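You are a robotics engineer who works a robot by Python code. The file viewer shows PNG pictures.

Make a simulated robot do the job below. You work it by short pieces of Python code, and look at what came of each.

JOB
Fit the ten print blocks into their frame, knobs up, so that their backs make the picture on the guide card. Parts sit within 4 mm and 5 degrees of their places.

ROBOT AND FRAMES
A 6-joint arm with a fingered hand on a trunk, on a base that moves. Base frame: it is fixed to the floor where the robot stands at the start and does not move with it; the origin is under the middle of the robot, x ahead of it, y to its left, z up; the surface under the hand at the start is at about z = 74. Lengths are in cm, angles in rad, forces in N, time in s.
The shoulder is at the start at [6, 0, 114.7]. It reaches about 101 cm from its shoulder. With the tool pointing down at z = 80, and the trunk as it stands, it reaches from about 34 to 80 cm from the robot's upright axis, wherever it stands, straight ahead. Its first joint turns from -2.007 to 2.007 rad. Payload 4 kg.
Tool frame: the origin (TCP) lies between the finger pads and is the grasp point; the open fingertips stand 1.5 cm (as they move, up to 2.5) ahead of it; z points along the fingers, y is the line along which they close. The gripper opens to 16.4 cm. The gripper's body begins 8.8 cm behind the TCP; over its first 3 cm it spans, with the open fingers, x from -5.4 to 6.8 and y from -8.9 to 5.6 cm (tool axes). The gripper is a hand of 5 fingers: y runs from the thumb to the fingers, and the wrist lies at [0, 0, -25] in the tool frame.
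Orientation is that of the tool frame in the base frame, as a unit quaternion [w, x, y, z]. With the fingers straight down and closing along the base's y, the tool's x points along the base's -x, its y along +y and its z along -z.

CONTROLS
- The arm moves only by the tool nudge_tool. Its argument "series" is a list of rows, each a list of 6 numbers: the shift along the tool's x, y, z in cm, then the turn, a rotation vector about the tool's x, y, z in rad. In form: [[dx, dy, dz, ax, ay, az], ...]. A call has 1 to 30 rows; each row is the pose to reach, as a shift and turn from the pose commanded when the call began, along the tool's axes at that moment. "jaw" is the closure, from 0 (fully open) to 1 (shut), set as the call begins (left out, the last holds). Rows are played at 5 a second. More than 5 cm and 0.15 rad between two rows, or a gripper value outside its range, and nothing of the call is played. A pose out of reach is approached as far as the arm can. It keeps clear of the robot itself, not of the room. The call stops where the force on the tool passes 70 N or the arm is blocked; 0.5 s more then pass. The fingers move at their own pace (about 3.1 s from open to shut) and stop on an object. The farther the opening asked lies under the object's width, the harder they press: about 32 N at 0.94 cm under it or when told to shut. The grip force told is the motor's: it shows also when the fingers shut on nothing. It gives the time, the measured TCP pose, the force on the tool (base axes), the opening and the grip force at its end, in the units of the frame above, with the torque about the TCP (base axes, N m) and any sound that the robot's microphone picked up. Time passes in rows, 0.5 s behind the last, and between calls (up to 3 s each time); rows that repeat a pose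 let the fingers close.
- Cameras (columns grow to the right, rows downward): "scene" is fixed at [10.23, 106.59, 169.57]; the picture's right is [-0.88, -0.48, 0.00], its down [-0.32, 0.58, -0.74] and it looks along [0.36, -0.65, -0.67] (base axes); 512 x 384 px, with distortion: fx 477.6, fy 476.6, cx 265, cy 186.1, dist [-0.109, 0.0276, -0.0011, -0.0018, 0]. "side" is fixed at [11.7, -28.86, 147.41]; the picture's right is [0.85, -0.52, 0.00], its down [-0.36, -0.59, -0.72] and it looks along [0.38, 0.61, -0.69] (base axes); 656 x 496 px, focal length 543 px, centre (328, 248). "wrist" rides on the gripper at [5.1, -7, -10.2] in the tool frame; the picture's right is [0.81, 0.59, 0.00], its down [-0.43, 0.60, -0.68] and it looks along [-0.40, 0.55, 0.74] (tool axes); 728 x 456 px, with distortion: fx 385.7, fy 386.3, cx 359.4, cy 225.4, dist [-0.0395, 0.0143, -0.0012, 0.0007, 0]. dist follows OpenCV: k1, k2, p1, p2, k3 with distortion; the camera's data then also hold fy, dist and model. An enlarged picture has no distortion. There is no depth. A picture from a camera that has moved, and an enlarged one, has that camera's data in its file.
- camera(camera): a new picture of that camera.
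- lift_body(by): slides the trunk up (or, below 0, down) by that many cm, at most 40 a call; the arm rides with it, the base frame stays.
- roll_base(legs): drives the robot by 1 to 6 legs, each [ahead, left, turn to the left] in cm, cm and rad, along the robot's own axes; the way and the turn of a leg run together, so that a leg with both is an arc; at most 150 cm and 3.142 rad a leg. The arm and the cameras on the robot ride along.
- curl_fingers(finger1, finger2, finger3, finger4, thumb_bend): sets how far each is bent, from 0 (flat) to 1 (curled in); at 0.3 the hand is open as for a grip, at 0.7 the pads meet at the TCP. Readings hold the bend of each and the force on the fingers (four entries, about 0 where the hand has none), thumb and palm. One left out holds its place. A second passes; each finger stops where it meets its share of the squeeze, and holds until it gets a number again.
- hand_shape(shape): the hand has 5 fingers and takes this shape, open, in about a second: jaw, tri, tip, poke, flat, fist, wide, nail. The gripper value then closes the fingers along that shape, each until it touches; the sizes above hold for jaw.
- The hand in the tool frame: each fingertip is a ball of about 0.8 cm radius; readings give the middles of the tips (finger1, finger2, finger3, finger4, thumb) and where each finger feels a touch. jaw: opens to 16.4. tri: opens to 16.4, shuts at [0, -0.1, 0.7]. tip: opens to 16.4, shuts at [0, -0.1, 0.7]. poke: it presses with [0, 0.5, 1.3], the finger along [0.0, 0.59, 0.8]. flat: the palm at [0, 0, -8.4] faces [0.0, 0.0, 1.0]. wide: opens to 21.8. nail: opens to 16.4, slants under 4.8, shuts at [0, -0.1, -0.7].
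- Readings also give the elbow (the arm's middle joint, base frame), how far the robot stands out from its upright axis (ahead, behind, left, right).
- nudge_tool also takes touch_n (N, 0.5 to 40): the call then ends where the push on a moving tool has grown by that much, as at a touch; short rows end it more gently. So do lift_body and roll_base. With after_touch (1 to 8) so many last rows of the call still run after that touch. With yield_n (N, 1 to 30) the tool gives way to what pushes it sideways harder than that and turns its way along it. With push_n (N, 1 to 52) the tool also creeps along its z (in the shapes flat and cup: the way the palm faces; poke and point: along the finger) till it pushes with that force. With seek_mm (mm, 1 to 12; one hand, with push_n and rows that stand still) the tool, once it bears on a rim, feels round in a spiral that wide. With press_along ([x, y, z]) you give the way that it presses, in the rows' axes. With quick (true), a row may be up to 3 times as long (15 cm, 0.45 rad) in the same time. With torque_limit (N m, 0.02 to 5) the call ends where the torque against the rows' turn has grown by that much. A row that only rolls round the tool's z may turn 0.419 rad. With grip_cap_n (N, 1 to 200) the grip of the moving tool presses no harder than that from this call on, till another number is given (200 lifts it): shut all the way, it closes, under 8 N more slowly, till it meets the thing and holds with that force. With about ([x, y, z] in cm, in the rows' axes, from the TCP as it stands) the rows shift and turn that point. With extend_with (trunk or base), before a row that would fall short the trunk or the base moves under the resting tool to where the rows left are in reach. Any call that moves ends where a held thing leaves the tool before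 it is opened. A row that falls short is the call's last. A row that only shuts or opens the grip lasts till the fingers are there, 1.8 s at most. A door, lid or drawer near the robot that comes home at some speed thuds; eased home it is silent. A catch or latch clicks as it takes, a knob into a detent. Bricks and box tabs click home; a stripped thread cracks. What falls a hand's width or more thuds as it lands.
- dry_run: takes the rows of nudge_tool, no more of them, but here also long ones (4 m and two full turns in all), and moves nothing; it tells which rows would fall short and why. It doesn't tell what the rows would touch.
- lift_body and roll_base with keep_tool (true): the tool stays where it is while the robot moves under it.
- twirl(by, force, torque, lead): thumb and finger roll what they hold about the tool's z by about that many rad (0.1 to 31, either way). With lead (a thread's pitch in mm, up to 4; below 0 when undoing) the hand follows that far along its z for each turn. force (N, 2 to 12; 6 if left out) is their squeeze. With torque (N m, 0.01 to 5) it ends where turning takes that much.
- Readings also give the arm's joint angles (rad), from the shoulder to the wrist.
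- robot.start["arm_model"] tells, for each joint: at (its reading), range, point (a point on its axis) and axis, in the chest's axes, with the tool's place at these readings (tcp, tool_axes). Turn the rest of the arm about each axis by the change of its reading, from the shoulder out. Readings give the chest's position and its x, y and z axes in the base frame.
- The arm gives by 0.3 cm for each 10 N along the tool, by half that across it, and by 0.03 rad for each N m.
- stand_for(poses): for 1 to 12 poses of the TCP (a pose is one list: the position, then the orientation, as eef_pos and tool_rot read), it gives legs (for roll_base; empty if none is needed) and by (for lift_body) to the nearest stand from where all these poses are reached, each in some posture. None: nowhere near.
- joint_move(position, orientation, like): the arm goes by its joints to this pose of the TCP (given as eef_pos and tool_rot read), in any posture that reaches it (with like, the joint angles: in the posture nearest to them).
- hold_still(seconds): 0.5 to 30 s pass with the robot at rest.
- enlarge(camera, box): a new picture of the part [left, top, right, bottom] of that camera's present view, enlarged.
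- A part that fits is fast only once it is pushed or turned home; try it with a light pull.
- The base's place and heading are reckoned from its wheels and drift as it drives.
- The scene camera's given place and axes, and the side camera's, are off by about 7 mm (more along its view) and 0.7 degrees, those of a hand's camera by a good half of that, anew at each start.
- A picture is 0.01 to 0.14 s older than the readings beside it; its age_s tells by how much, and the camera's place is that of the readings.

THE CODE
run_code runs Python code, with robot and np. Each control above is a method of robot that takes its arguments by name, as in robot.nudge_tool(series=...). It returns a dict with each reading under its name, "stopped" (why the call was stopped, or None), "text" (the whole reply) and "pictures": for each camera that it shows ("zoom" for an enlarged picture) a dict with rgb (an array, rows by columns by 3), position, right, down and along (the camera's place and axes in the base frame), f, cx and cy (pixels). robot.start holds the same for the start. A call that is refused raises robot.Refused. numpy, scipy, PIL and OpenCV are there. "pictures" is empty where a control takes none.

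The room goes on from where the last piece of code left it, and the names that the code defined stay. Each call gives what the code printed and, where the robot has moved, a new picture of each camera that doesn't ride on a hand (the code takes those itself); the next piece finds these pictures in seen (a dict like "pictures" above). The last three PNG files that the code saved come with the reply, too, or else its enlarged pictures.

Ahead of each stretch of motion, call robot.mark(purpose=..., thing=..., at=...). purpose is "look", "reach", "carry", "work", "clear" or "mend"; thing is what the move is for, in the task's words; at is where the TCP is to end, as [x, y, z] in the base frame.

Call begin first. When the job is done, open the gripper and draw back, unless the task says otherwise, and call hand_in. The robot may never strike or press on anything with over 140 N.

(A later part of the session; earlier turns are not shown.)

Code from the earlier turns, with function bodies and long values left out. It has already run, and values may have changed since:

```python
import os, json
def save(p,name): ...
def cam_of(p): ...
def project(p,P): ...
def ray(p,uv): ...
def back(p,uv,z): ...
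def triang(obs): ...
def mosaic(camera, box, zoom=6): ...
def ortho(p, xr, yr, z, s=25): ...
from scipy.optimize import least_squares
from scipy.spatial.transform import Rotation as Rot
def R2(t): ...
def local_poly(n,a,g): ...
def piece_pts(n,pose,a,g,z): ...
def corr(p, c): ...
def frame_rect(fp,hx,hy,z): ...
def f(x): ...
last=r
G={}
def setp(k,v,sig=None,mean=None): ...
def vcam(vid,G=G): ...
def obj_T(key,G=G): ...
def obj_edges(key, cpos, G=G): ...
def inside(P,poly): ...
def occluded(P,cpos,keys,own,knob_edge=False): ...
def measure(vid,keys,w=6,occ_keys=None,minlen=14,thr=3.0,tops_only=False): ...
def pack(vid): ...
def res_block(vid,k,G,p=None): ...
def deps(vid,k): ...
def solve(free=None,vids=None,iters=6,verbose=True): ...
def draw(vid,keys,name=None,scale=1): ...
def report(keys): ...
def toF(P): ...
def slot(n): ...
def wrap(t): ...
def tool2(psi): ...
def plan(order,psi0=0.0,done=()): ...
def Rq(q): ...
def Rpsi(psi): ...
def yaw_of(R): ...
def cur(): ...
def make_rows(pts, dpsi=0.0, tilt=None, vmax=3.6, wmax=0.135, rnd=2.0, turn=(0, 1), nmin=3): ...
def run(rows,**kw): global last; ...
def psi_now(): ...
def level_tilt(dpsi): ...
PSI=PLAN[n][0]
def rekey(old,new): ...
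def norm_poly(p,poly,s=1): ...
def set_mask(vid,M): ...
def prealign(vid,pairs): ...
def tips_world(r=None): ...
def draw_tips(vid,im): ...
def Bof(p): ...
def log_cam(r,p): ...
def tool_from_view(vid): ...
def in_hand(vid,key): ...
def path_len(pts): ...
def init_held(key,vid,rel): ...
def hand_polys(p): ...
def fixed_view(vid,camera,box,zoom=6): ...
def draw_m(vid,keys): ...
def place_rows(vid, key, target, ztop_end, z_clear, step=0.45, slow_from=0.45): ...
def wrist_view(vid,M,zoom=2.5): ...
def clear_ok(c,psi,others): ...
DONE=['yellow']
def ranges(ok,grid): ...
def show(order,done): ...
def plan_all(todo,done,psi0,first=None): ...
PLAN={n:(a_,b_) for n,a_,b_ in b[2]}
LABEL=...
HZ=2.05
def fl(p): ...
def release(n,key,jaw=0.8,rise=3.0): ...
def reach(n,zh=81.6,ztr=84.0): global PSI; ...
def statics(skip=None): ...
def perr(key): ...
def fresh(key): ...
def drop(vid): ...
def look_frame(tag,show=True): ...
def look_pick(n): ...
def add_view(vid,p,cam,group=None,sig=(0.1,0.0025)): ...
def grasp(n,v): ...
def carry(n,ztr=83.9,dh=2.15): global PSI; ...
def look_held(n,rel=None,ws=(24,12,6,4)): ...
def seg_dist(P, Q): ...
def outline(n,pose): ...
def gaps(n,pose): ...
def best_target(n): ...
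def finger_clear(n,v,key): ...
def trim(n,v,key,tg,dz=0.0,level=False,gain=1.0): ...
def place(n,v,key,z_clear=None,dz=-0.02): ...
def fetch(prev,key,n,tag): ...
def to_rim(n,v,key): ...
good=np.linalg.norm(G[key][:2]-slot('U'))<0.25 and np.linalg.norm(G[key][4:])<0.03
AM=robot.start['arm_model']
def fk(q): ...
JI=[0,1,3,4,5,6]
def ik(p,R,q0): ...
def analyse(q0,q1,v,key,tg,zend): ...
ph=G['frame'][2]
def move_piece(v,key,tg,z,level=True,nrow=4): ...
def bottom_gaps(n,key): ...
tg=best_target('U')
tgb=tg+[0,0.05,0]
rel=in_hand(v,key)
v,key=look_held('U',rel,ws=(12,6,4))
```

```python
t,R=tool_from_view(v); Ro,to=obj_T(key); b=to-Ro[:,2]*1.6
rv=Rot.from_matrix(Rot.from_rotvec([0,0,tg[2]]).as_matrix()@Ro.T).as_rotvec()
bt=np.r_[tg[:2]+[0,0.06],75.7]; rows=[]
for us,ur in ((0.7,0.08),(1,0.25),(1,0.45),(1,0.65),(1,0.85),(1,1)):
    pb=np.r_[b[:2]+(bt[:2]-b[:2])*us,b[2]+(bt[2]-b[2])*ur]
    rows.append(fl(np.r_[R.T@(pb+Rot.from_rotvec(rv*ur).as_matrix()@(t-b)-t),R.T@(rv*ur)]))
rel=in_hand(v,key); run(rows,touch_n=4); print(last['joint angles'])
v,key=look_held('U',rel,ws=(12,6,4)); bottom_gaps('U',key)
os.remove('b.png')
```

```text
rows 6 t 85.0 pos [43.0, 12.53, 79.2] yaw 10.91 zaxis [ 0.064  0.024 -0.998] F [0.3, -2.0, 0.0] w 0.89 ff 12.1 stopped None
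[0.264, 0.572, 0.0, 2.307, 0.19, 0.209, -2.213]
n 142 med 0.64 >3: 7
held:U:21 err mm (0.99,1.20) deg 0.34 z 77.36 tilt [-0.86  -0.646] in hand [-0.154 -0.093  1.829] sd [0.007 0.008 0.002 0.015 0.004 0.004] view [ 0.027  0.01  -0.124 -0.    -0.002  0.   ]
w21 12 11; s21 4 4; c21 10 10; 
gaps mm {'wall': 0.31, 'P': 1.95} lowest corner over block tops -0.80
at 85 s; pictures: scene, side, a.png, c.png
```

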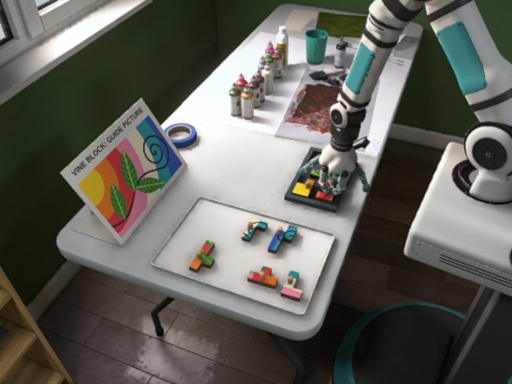

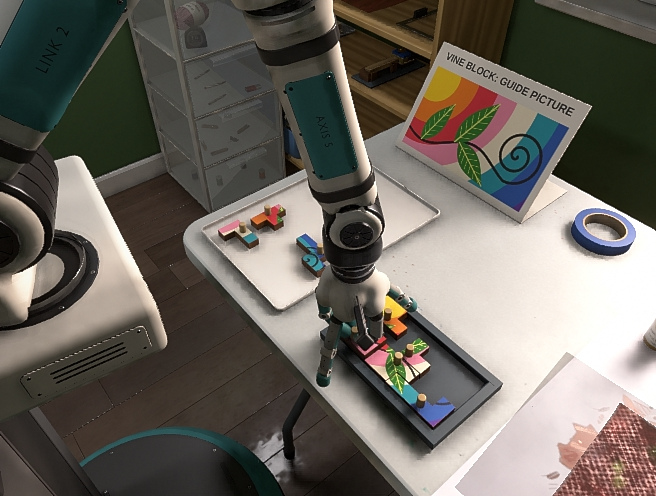

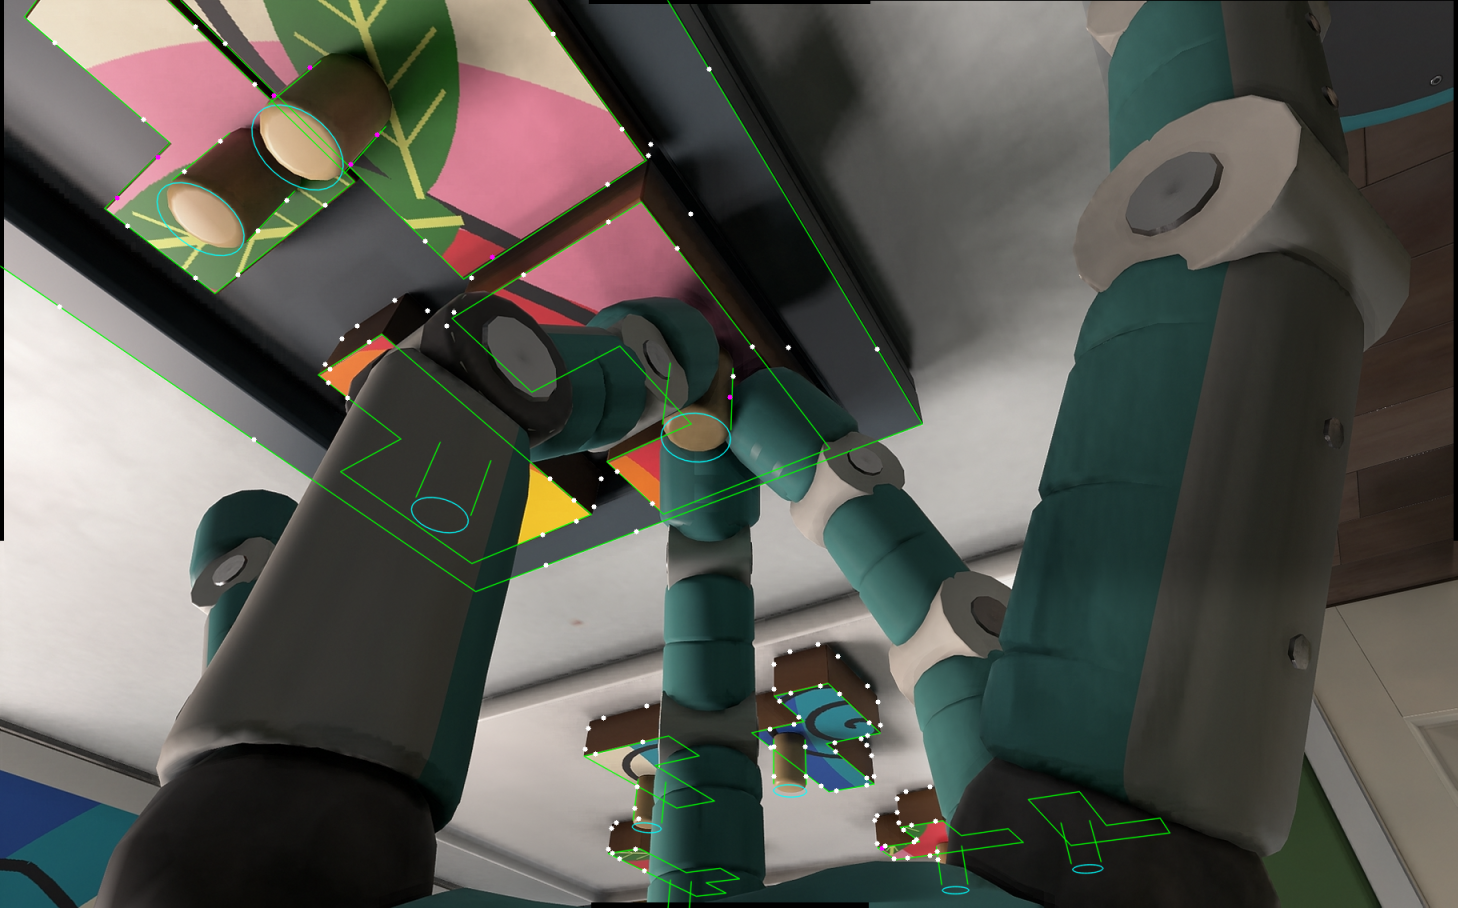

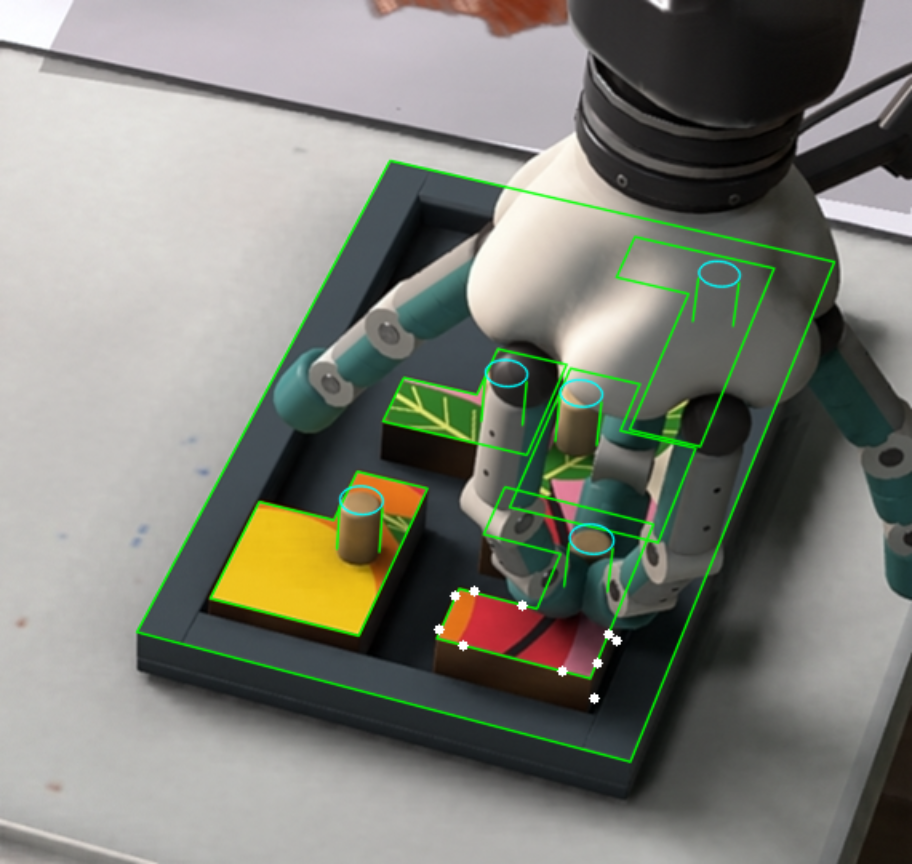

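```python
def sink(n,v,key,tg,yaw=True,dz=-0.02):
    # straight down with no tilting; a small side shift and yaw are done in the first row
    t,R=tool_from_view(v); Ro,to=obj_T(key); zp=G['zp'][0]
    mid=to-Ro[:,2]*(1.6 if to[2]>zp+1.3 else 0.8)
    dxy=tg[:2]-mid[:2]; rv=np.array([0,0,wrap(tg[2]-G[key][2]) if yaw else 0.0]); zs=[]
    z=to[2]; zend=zp+dz
    if np.linalg.norm(dxy)+4*abs(rv[2])>0.06 and z>zp+1.5: zs.append(z)
    while z>zend+1e-6:
        z=max(zend,z-(0.4 if z-0.4>zend+0.15 else 0.15)); zs.append(z)
    rows=[fl(np.r_[R.T@(to+np.r_[dxy,z-to[2]]+Rot.from_rotvec(rv).as_matrix()@(t-to)-t),R.T@rv]) for z in zs]
    rel=in_hand(v,key); r=run(rows,touch_n=3.5); print(r['joint angles'])
    v2,key2=look_held(n,rel,ws=(12,6,4))
    g_=gaps(n,G[key2][:3]); print('gaps',{m:round(float(x.min())*10,2) for m,x in g_.items() if x.min()<0.4})
    ok=G[key2][3]<zp+0.15 and np.linalg.norm(G[key2][4:])<0.035 and np.linalg.norm(G[key2][:2]-tg[:2])<0.08 and abs(wrap(G[key2][2]-tg[2]))<0.02
    return v2,key2,ok
robot.mark(purpose='carry',thing=LABEL['U'],at=fl([tg[0],tg[1],G['zp'][0]+HZ]))
v,key,ok=sink('U',v,key,tg,yaw=False); print(ok)
os.remove('b.png')
```

```text
rows 5 t 86.5 pos [42.9, 12.39, 78.31] yaw 10.91 zaxis [ 0.064  0.024 -0.998] F [1.2, 1.0, -0.4] w 0.86 ff 12.0 stopped None
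[0.267, 0.597, 0.0, 2.302, 0.209, 0.192, -2.239]
n 126 med 0.61 >3: 9
held:U:22 err mm (-0.56,-0.16) deg 0.32 z 76.50 tilt [-0.899 -1.101] in hand [-0.148 -0.134  1.869] sd [0.008 0.009 0.003 0.015 0.005 0.006] view [ 0.019  0.066  0.026  0.002 -0.001  0.001]
w22 8 8; c22 10 10; 
gaps {'wall': 0.95, 'Y': 1.31, 'P': 0.85}
True
at 86 s; pictures: scene, side, a.png, c.png
```

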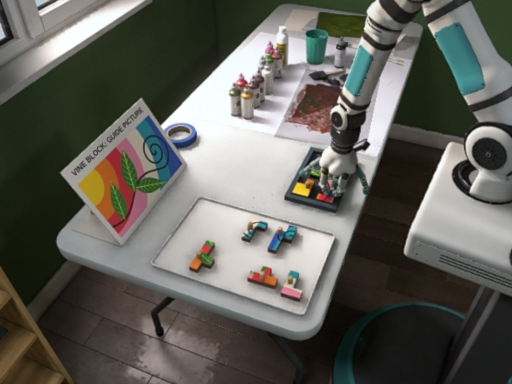

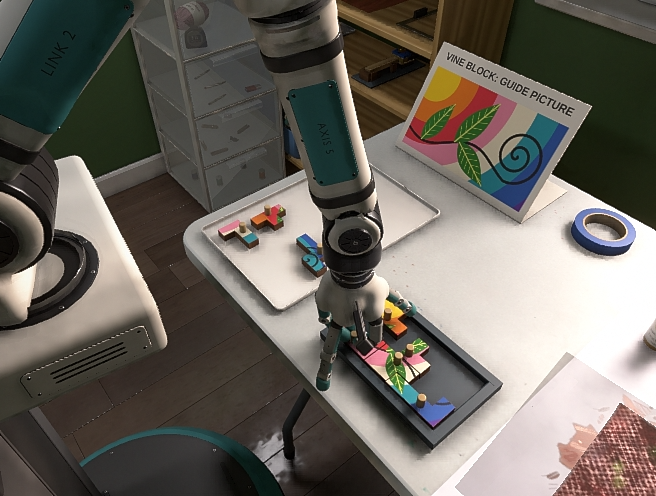

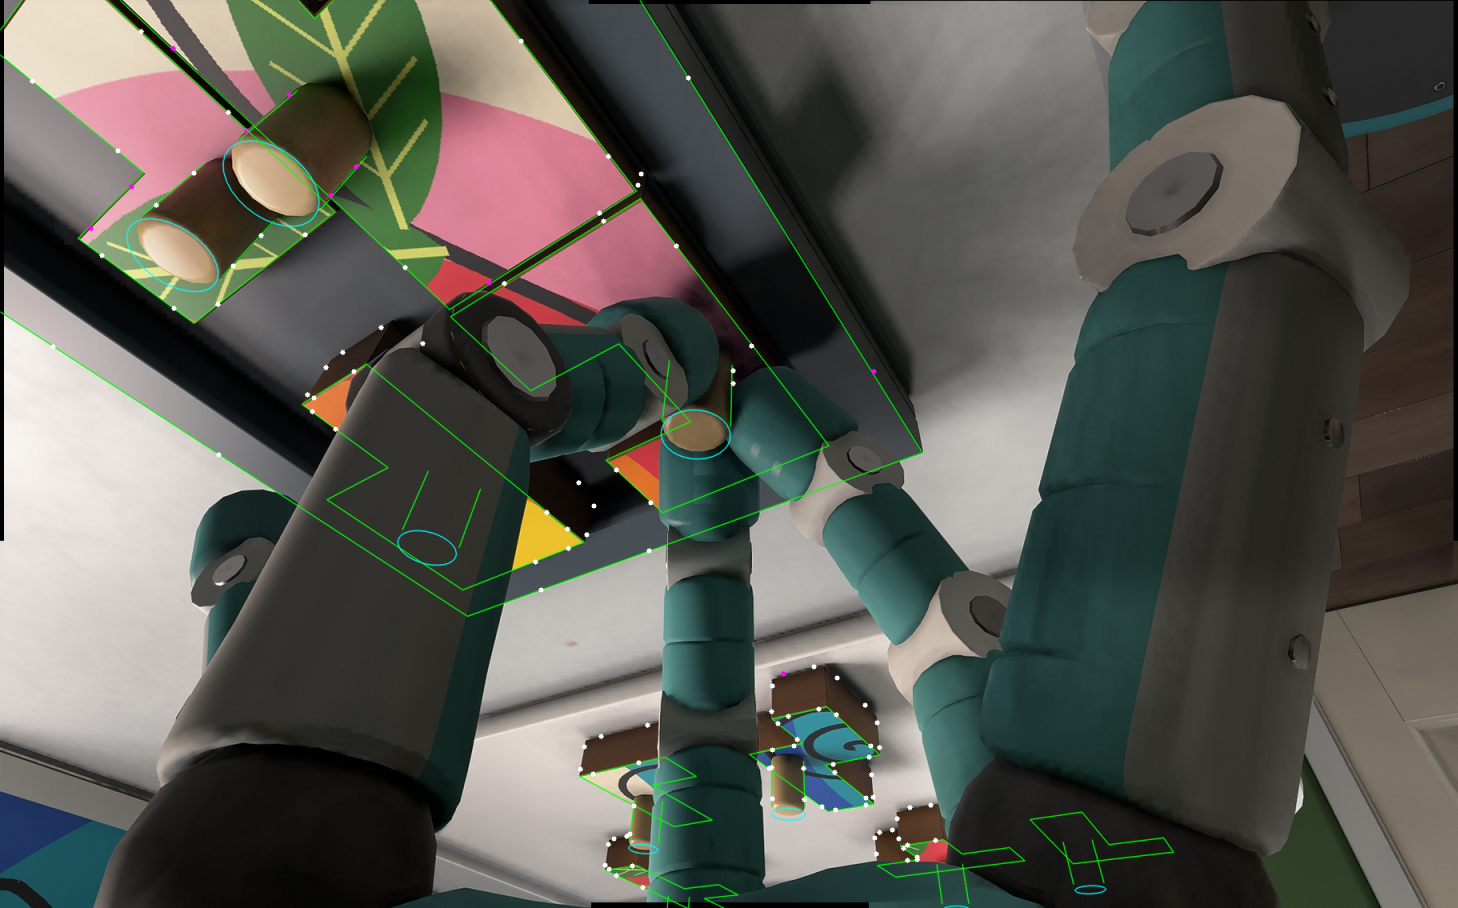

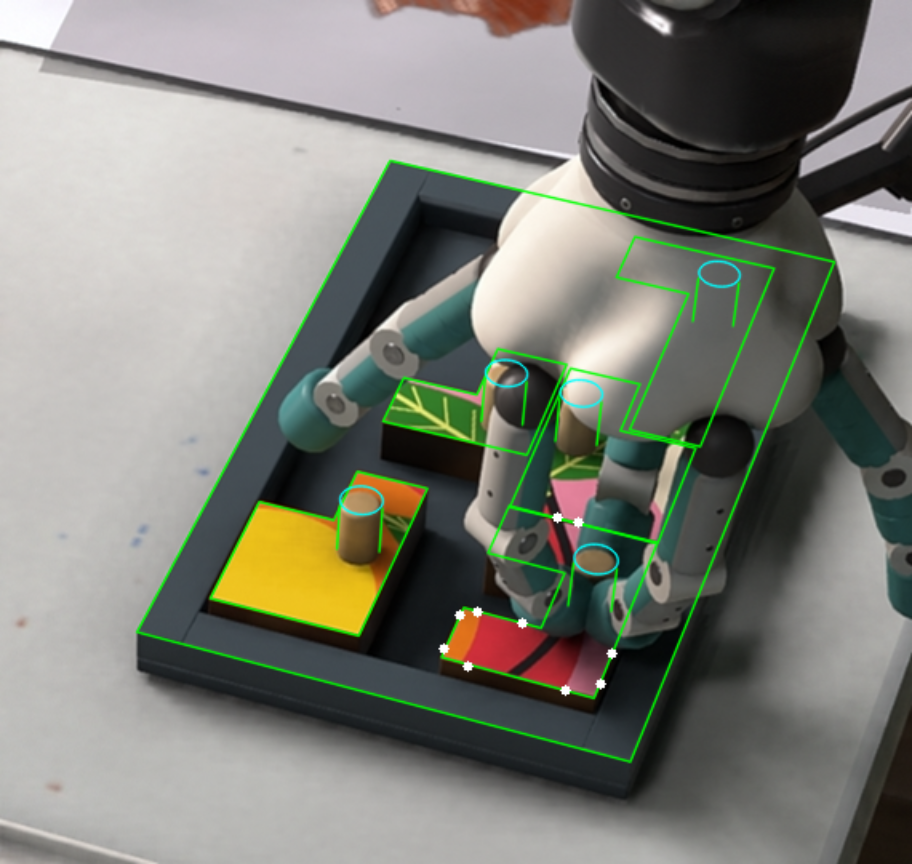

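```python
def carry(n,ztr=83.9,dh=2.4):
    global PSI
    p0=cur()[0]; s=slot(n)+[0.03,0.18]; theta=G['tray:'+n][2]; zh=G['zp'][0]+HZ+dh
    d=wrap(G['frame'][2]-theta); want=PLAN[n][1]-PLAN[n][0]; d+=2*np.pi*np.round((want-d)/(2*np.pi))
    pts=[[p0[0],p0[1],ztr],[s[0],s[1],ztr],[s[0],s[1],zh]]; L=path_len(pts)-1.6
    rows=make_rows(pts,d,tilt=level_tilt(d),rnd=1.3,turn=(4.2/L,1-2.2/L),wmax=0.145,vmax=4.0)
    t=robot.dry_run(series=rows)['text'].split('\n')[0]; assert t.startswith('every row'),t
    robot.mark(purpose='carry',thing=LABEL[n],at=fl([s[0],s[1],G['zp'][0]+HZ]))
    r=run(rows); PSI=PSI+d; print(r['fingertips'],r['finger forces'],r['joint angles']); return r
v,key,ok=fetch('U',key,'Y','5'); print(ok)
if key.startswith('held'): bottom_gaps('Y',key); best_target('Y')
```

```text
rows 5 t 88.9 pos [42.96, 12.53, 81.21] yaw 10.91 zaxis [ 0.064  0.024 -0.998] F [0.0, -0.4, 0.3] w 3.37 ff 0.0 stopped None
rows 13 t 92.3 pos [62.92, 49.19, 81.65] yaw 18.53 zaxis [-0.008  0.001 -1.   ] F [0.5, 0.5, 0.7] w 3.39 ff 0.0 stopped None
n 178 med 0.45 >3: 3
frame shift [ 0. -0. -0.] zp [76.488]
put:yellow err mm (-0.09,0.03) deg 0.63
put:L5 err mm (-0.57,0.12) deg 0.29
put:P err mm (0.05,0.03) deg 0.57
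put:L3 err mm (0.37,-0.57) deg 0.88
put:U err mm (-0.40,0.15) deg 0.58
n 64 med 0.72 >3: 2
tray:Y moved [ 0.007  0.003 -0.   ] obs 64 good 62 view [ 0.026 -0.038 -0.026 -0.003  0.002  0.002] tool [62.88  49.115 81.662]
pick check True
rows 4 t 93.5 pos [63.03, 49.31, 78.11] yaw 18.53 zaxis [-0.008  0.001 -1.   ] F [0.2, -0.9, 0.2] w 3.39 ff 0.1 stopped None
rows 1 t 95.4 pos [63.03, 49.31, 78.1] yaw 18.53 zaxis [-0.008  0.001 -1.   ] F [0.3, -0.4, -0.2] w 1.07 ff 12.3 stopped None
[[10.36, -3.31, -0.29], [0.54, 0.77, 0.63], [-0.68, 1.02, 0.63], [-10.17, -3.31, -0.11], [-0.01, -1.24, 0.55]] [0.0, 6.5, 6.1, 0.1, 9.9, 0.0]
grip True
rows 14 t 98.9 pos [48.39, 13.41, 81.27] yaw 19.70 zaxis [ 0.  0. -1.] F [0.2, 0.7, -0.1] w 1.1 ff 12.0 stopped None
[[8.93, -2.88, 0.53], [0.54, 0.77, 0.63], [-0.68, 1.02, 0.63], [-9.15, -3.01, 0.55], [-0.01, -1.24, 0.55]] [0.1, 6.4, 6.2, 0.1, 9.8, 0.0] [0.187, 0.595, 0.0, 2.128, 0.003, 0.417, -2.11]
n 166 med 0.53 >3: 14
held:Y:24 err mm (5.65,3.72) deg -1.16 z 79.35 tilt [ 0.166 -0.928] in hand [-0.142 -0.082  1.916] sd [0.004 0.005 0.001 0.009 0.003 0.003] view [ 0.024  0.006  0.009 -0.001 -0.001  0.001]
w24 26 23; s24 14 13; c24 20 20; 
tips to nearest knob [5.865 3.3   2.418 7.112 2.514] tip bottoms over block tops [0.714 0.5   0.482 0.417 0.564]
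True
gaps mm {'wall': -2.24, 'yellow': -3.71, 'U': -2.7} lowest corner over block tops 1.20
target shift [-0.253  0.271  0.23 ] gaps {'wall': 1.37, 'yellow': 1.28, 'U': 1.14, 'P': 1.5, 'L3': 2.15}
at 99 s; pictures: scene, side, a.png, b.png, c.png
```

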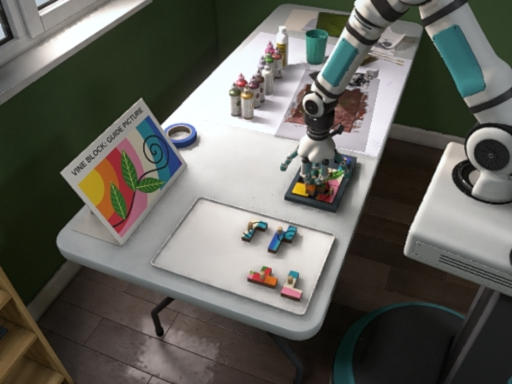

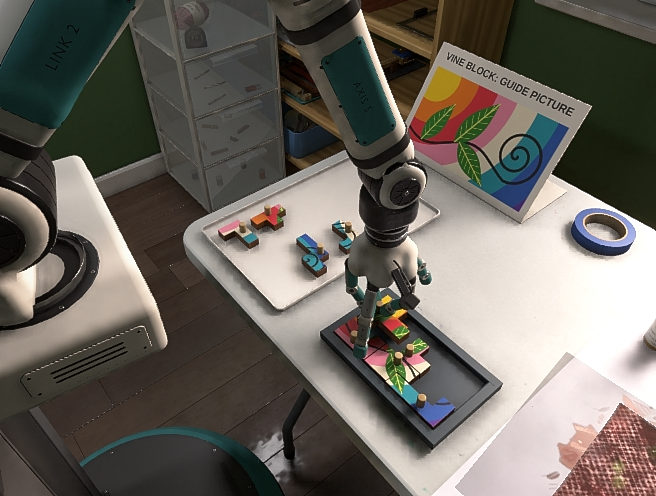

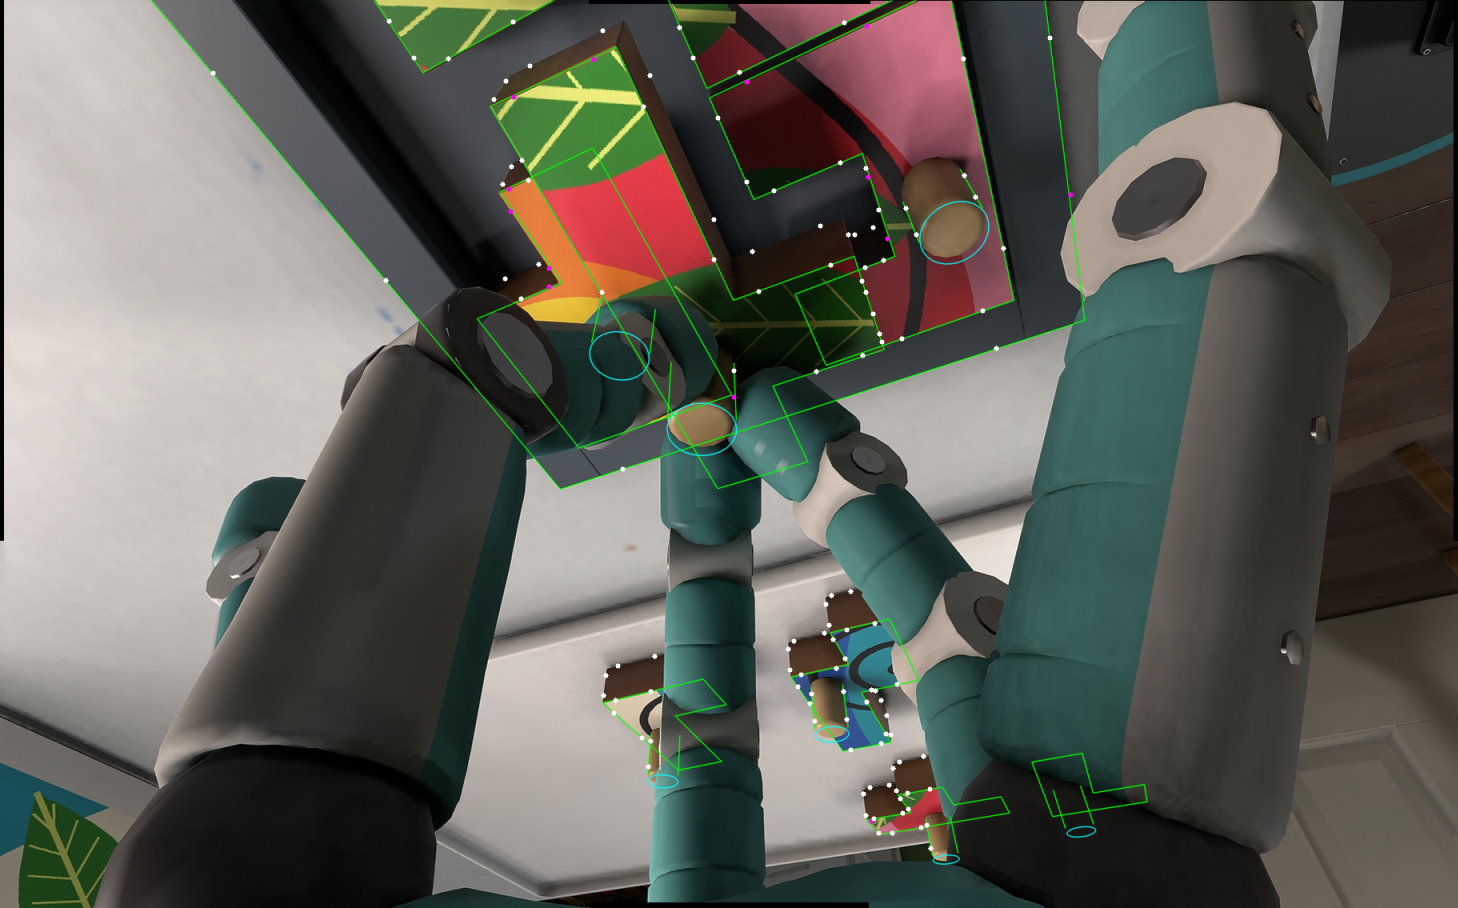

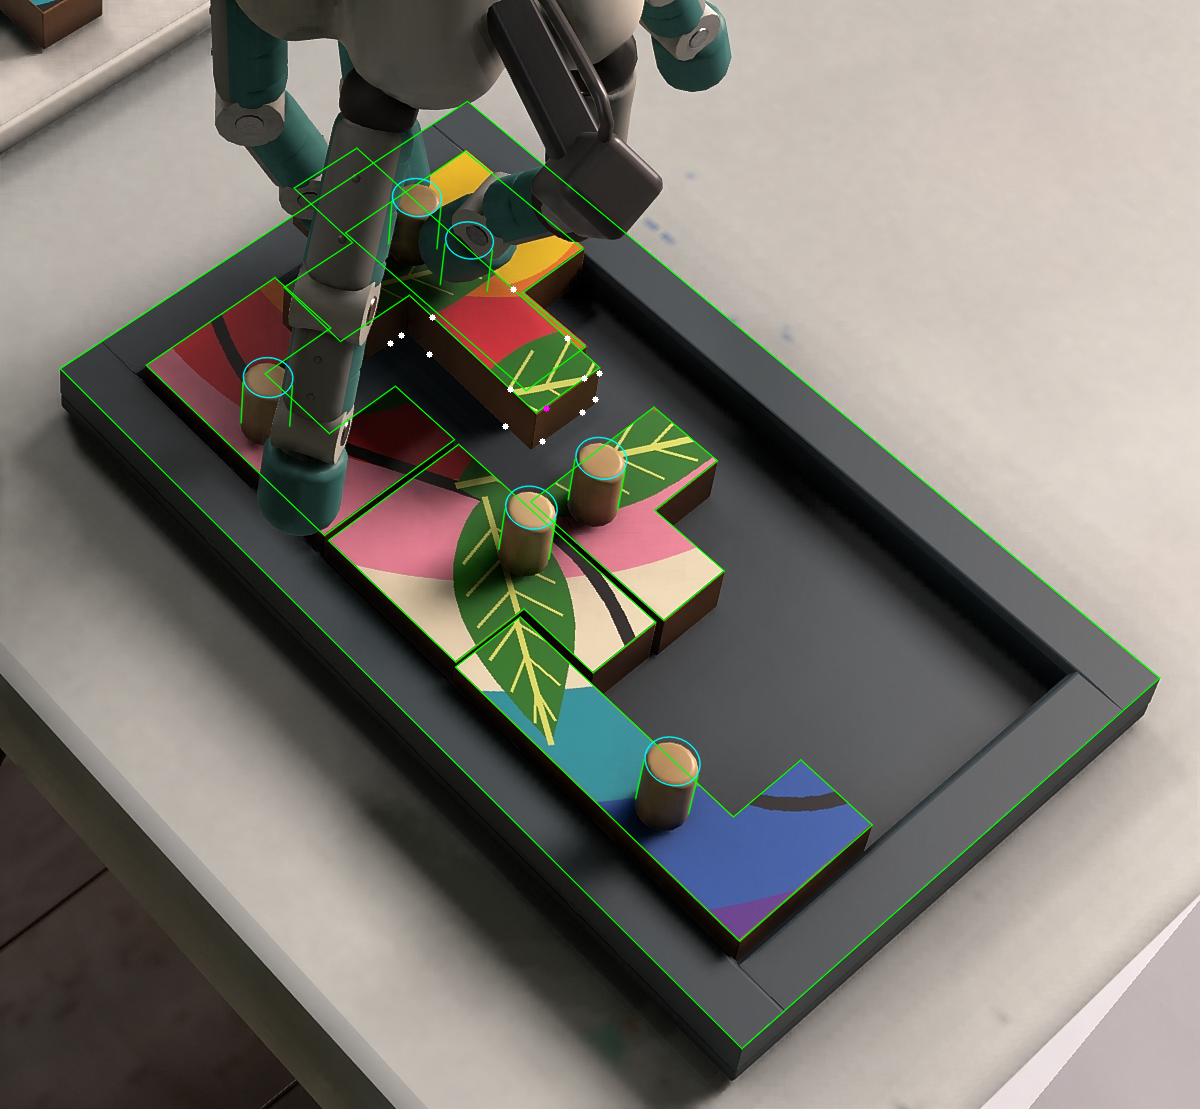

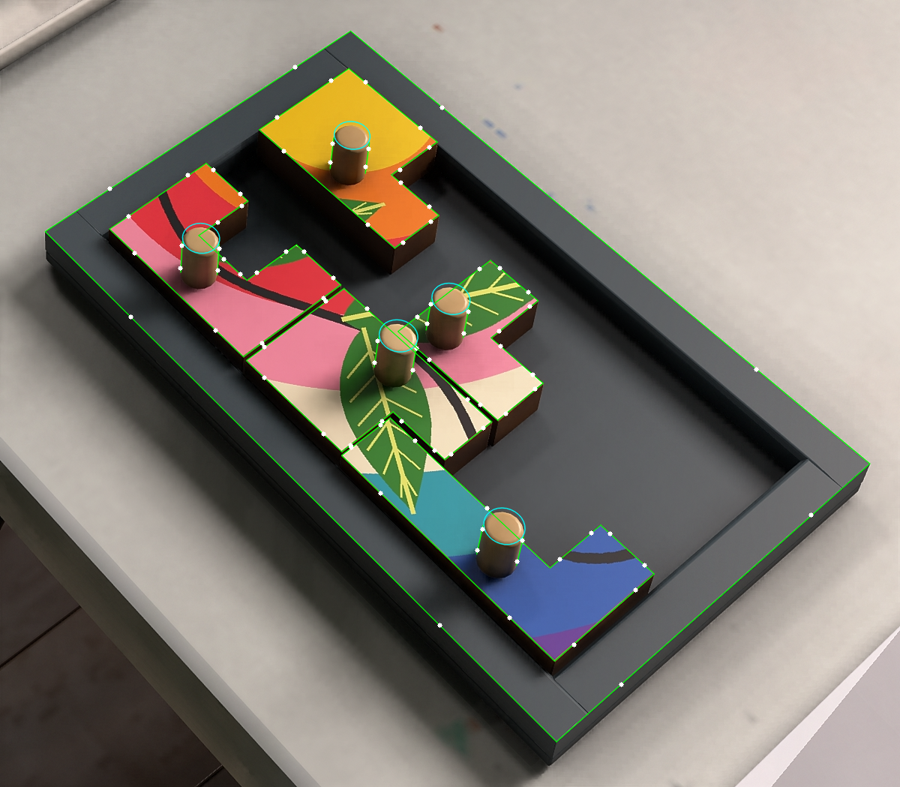

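```python
def to_rim(n,v,key,tg):
    zp=G['zp'][0]; t,R=tool_from_view(v); Ro,to=obj_T(key)
    level=np.linalg.norm(G[key][4:])>0.028
    rv=Rot.from_matrix(Rot.from_rotvec([0,0,tg[2]]).as_matrix()@Ro.T).as_rotvec()
    if not level: rv[:2]=0
    b=to-Ro[:,2]*1.6; zb=zp+(0.25 if level else 0.2+3*np.linalg.norm(G[key][4:])*0.5); rows=[]
    steps=((0.45,0.1),(0.85,0.4),(1,0.8),(1,1)) if b[2]-zb<1.3 else ((0.4,0.05),(0.8,0.22),(1,0.55),(1,0.85),(1,1))
    for us,uz in steps:
        pb=np.r_[b[:2]+(tg[:2]-b[:2])*us,b[2]+(zb-b[2])*uz]
        rows.append(fl(np.r_[R.T@(pb+Rot.from_rotvec(rv*us).as_matrix()@(t-b)-t),R.T@(rv*us)]))
    robot.mark(purpose='carry',thing=LABEL[n],at=fl([tg[0],tg[1],zp+HZ]))
    rel=in_hand(v,key); run(rows); print(last['joint angles'])
    return look_held(n,rel,ws=(12,6,4))
tg=best_target('Y')
v,key=to_rim('Y',v,key,tg); mg=bottom_gaps('Y',key)
if mg>0.45:
    v,key,ok=sink('Y',v,key,tg); print(ok)
os.remove('c.png')
```

```text
target shift [-0.253  0.271  0.23 ] gaps {'wall': 1.37, 'yellow': 1.28, 'U': 1.14, 'P': 1.5, 'L3': 2.15}
rows 4 t 100.0 pos [47.78, 13.01, 80.17] yaw 20.87 zaxis [ 0.006  0.001 -1.   ] F [0.3, 0.0, -0.4] w 1.1 ff 12.0 stopped None
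[0.204, 0.618, 0.0, 2.14, 0.01, 0.379, -2.154]
n 174 med 0.56 >3: 14
held:Y:25 err mm (-1.22,-0.49) deg 0.05 z 78.13 tilt [ 0.117 -1.128] in hand [-0.14  -0.085  1.921] sd [0.004 0.005 0.001 0.009 0.003 0.003] view [-0.057  0.094 -0.081 -0.    -0.     0.   ]
w25 26 22; s25 14 13; c25 22 20; 
gaps mm {'wall': 2.19, 'yellow': 1.87, 'U': 0.26, 'P': 0.3, 'L3': 1.32} lowest corner over block tops -0.03
at 100 s; pictures: scene, side, a.png, b.png
```

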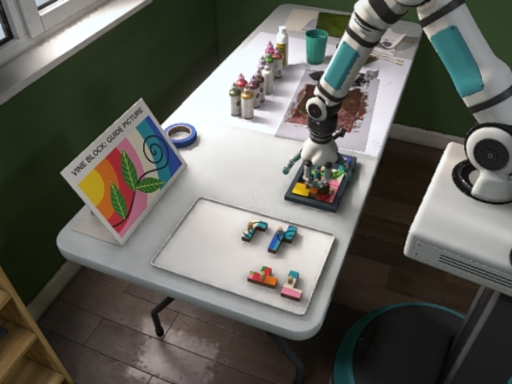

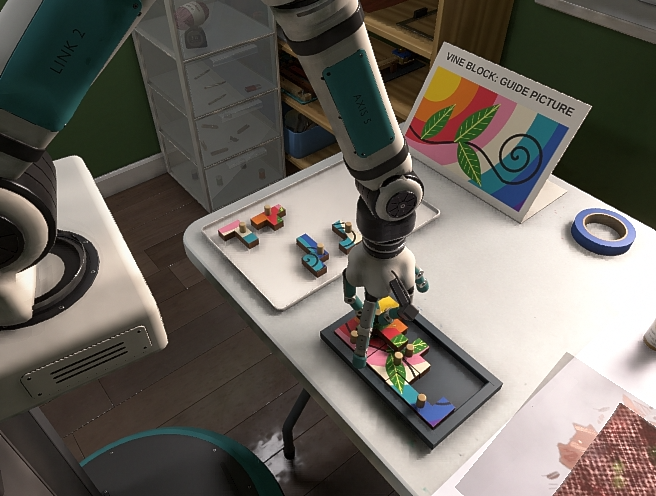

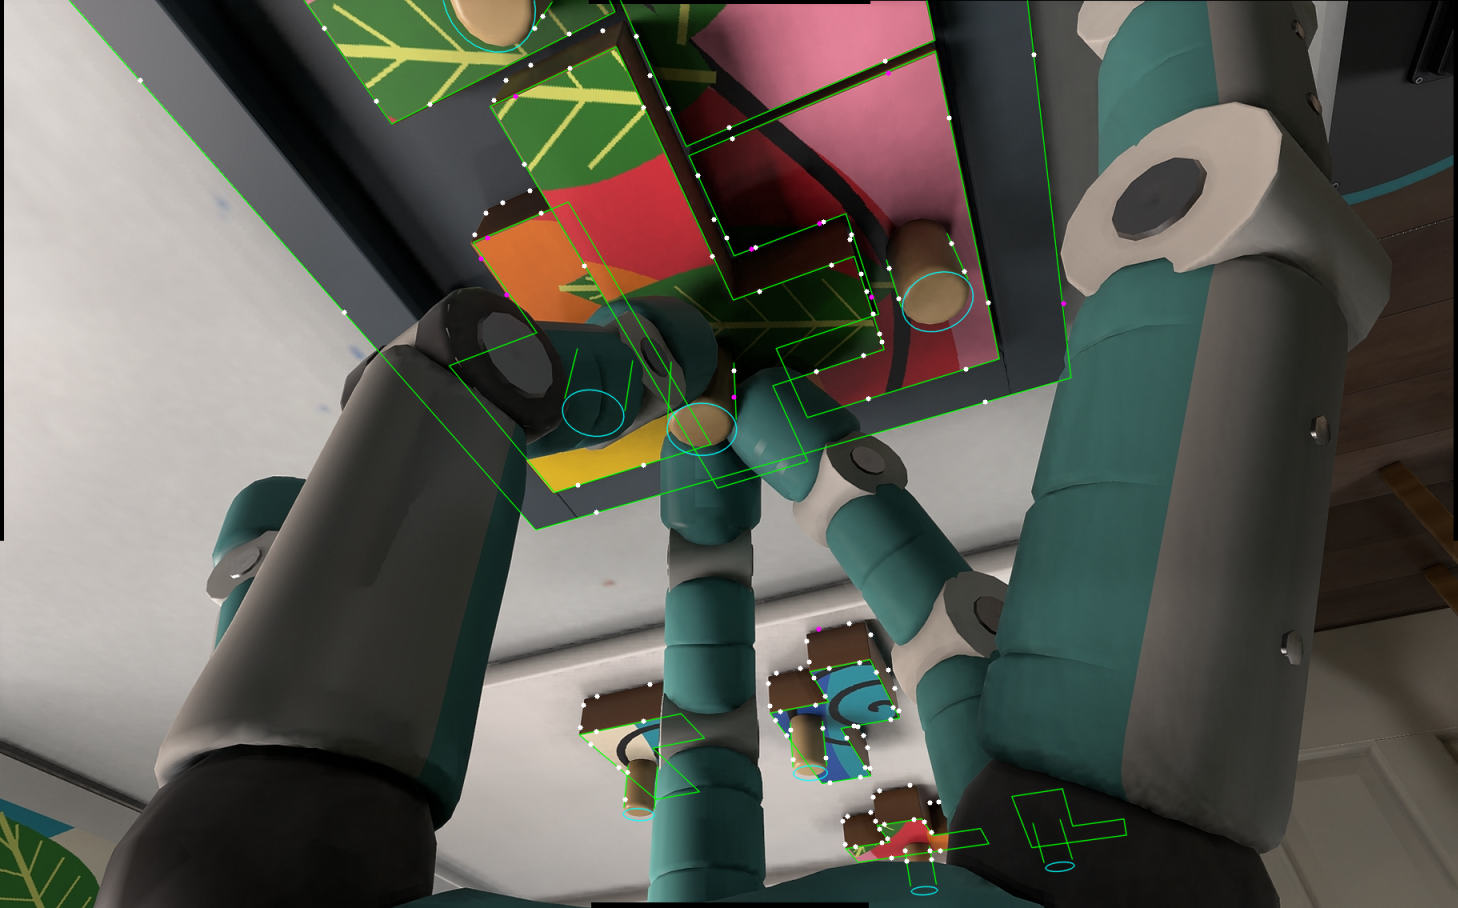

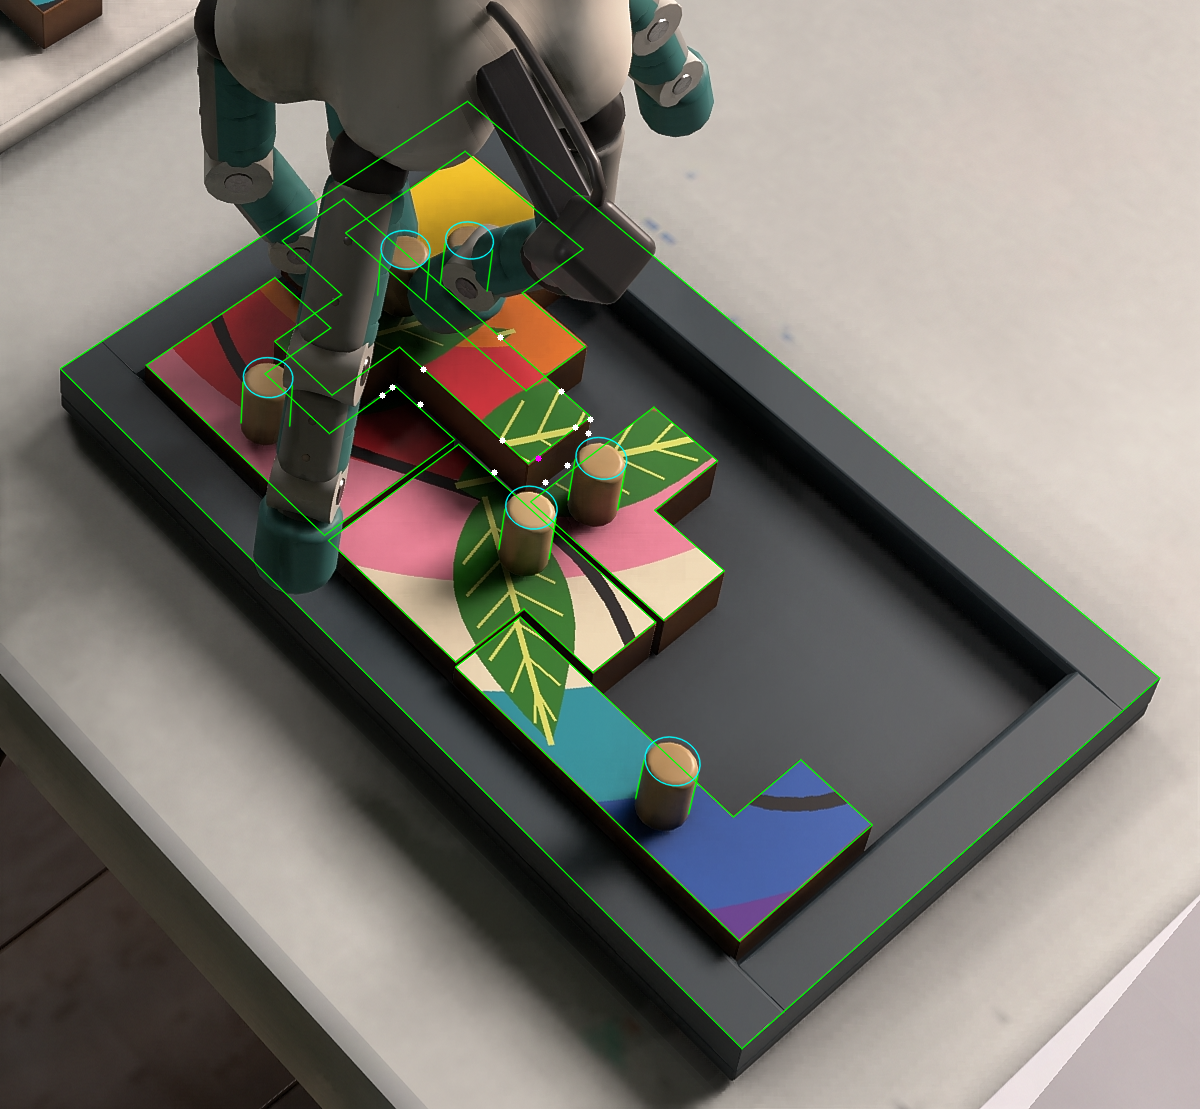

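```python
v,key,ok=sink('Y',v,key,tg+[-0.01,-0.015,0],yaw=False); print(ok)
os.remove('c.png')
```

```text
rows 8 t 101.9 pos [47.82, 13.03, 78.41] yaw 20.87 zaxis [ 0.004  0.001 -1.   ] F [-1.0, 0.6, 2.1] w 1.03 ff 11.8 stopped None
[0.202, 0.663, 0.0, 2.126, 0.01, 0.347, -2.152]
n 136 med 0.9 >3: 14
held:Y:26 err mm (-0.99,0.17) deg 0.19 z 76.47 tilt [ 0.902 -0.165] in hand [-0.124 -0.08   1.914] sd [0.004 0.008 0.002 0.01  0.004 0.004] view [0.084 0.031 0.023 0.001 0.002 0.001]
w26 20 17; s26 6 6; c26 10 8; 
gaps {'wall': 1.51, 'yellow': 2.03, 'T': 2.19, 'U': 0.58, 'P': 0.69, 'L3': 2.02}
True
at 102 s; pictures: scene, side, a.png, b.png
```

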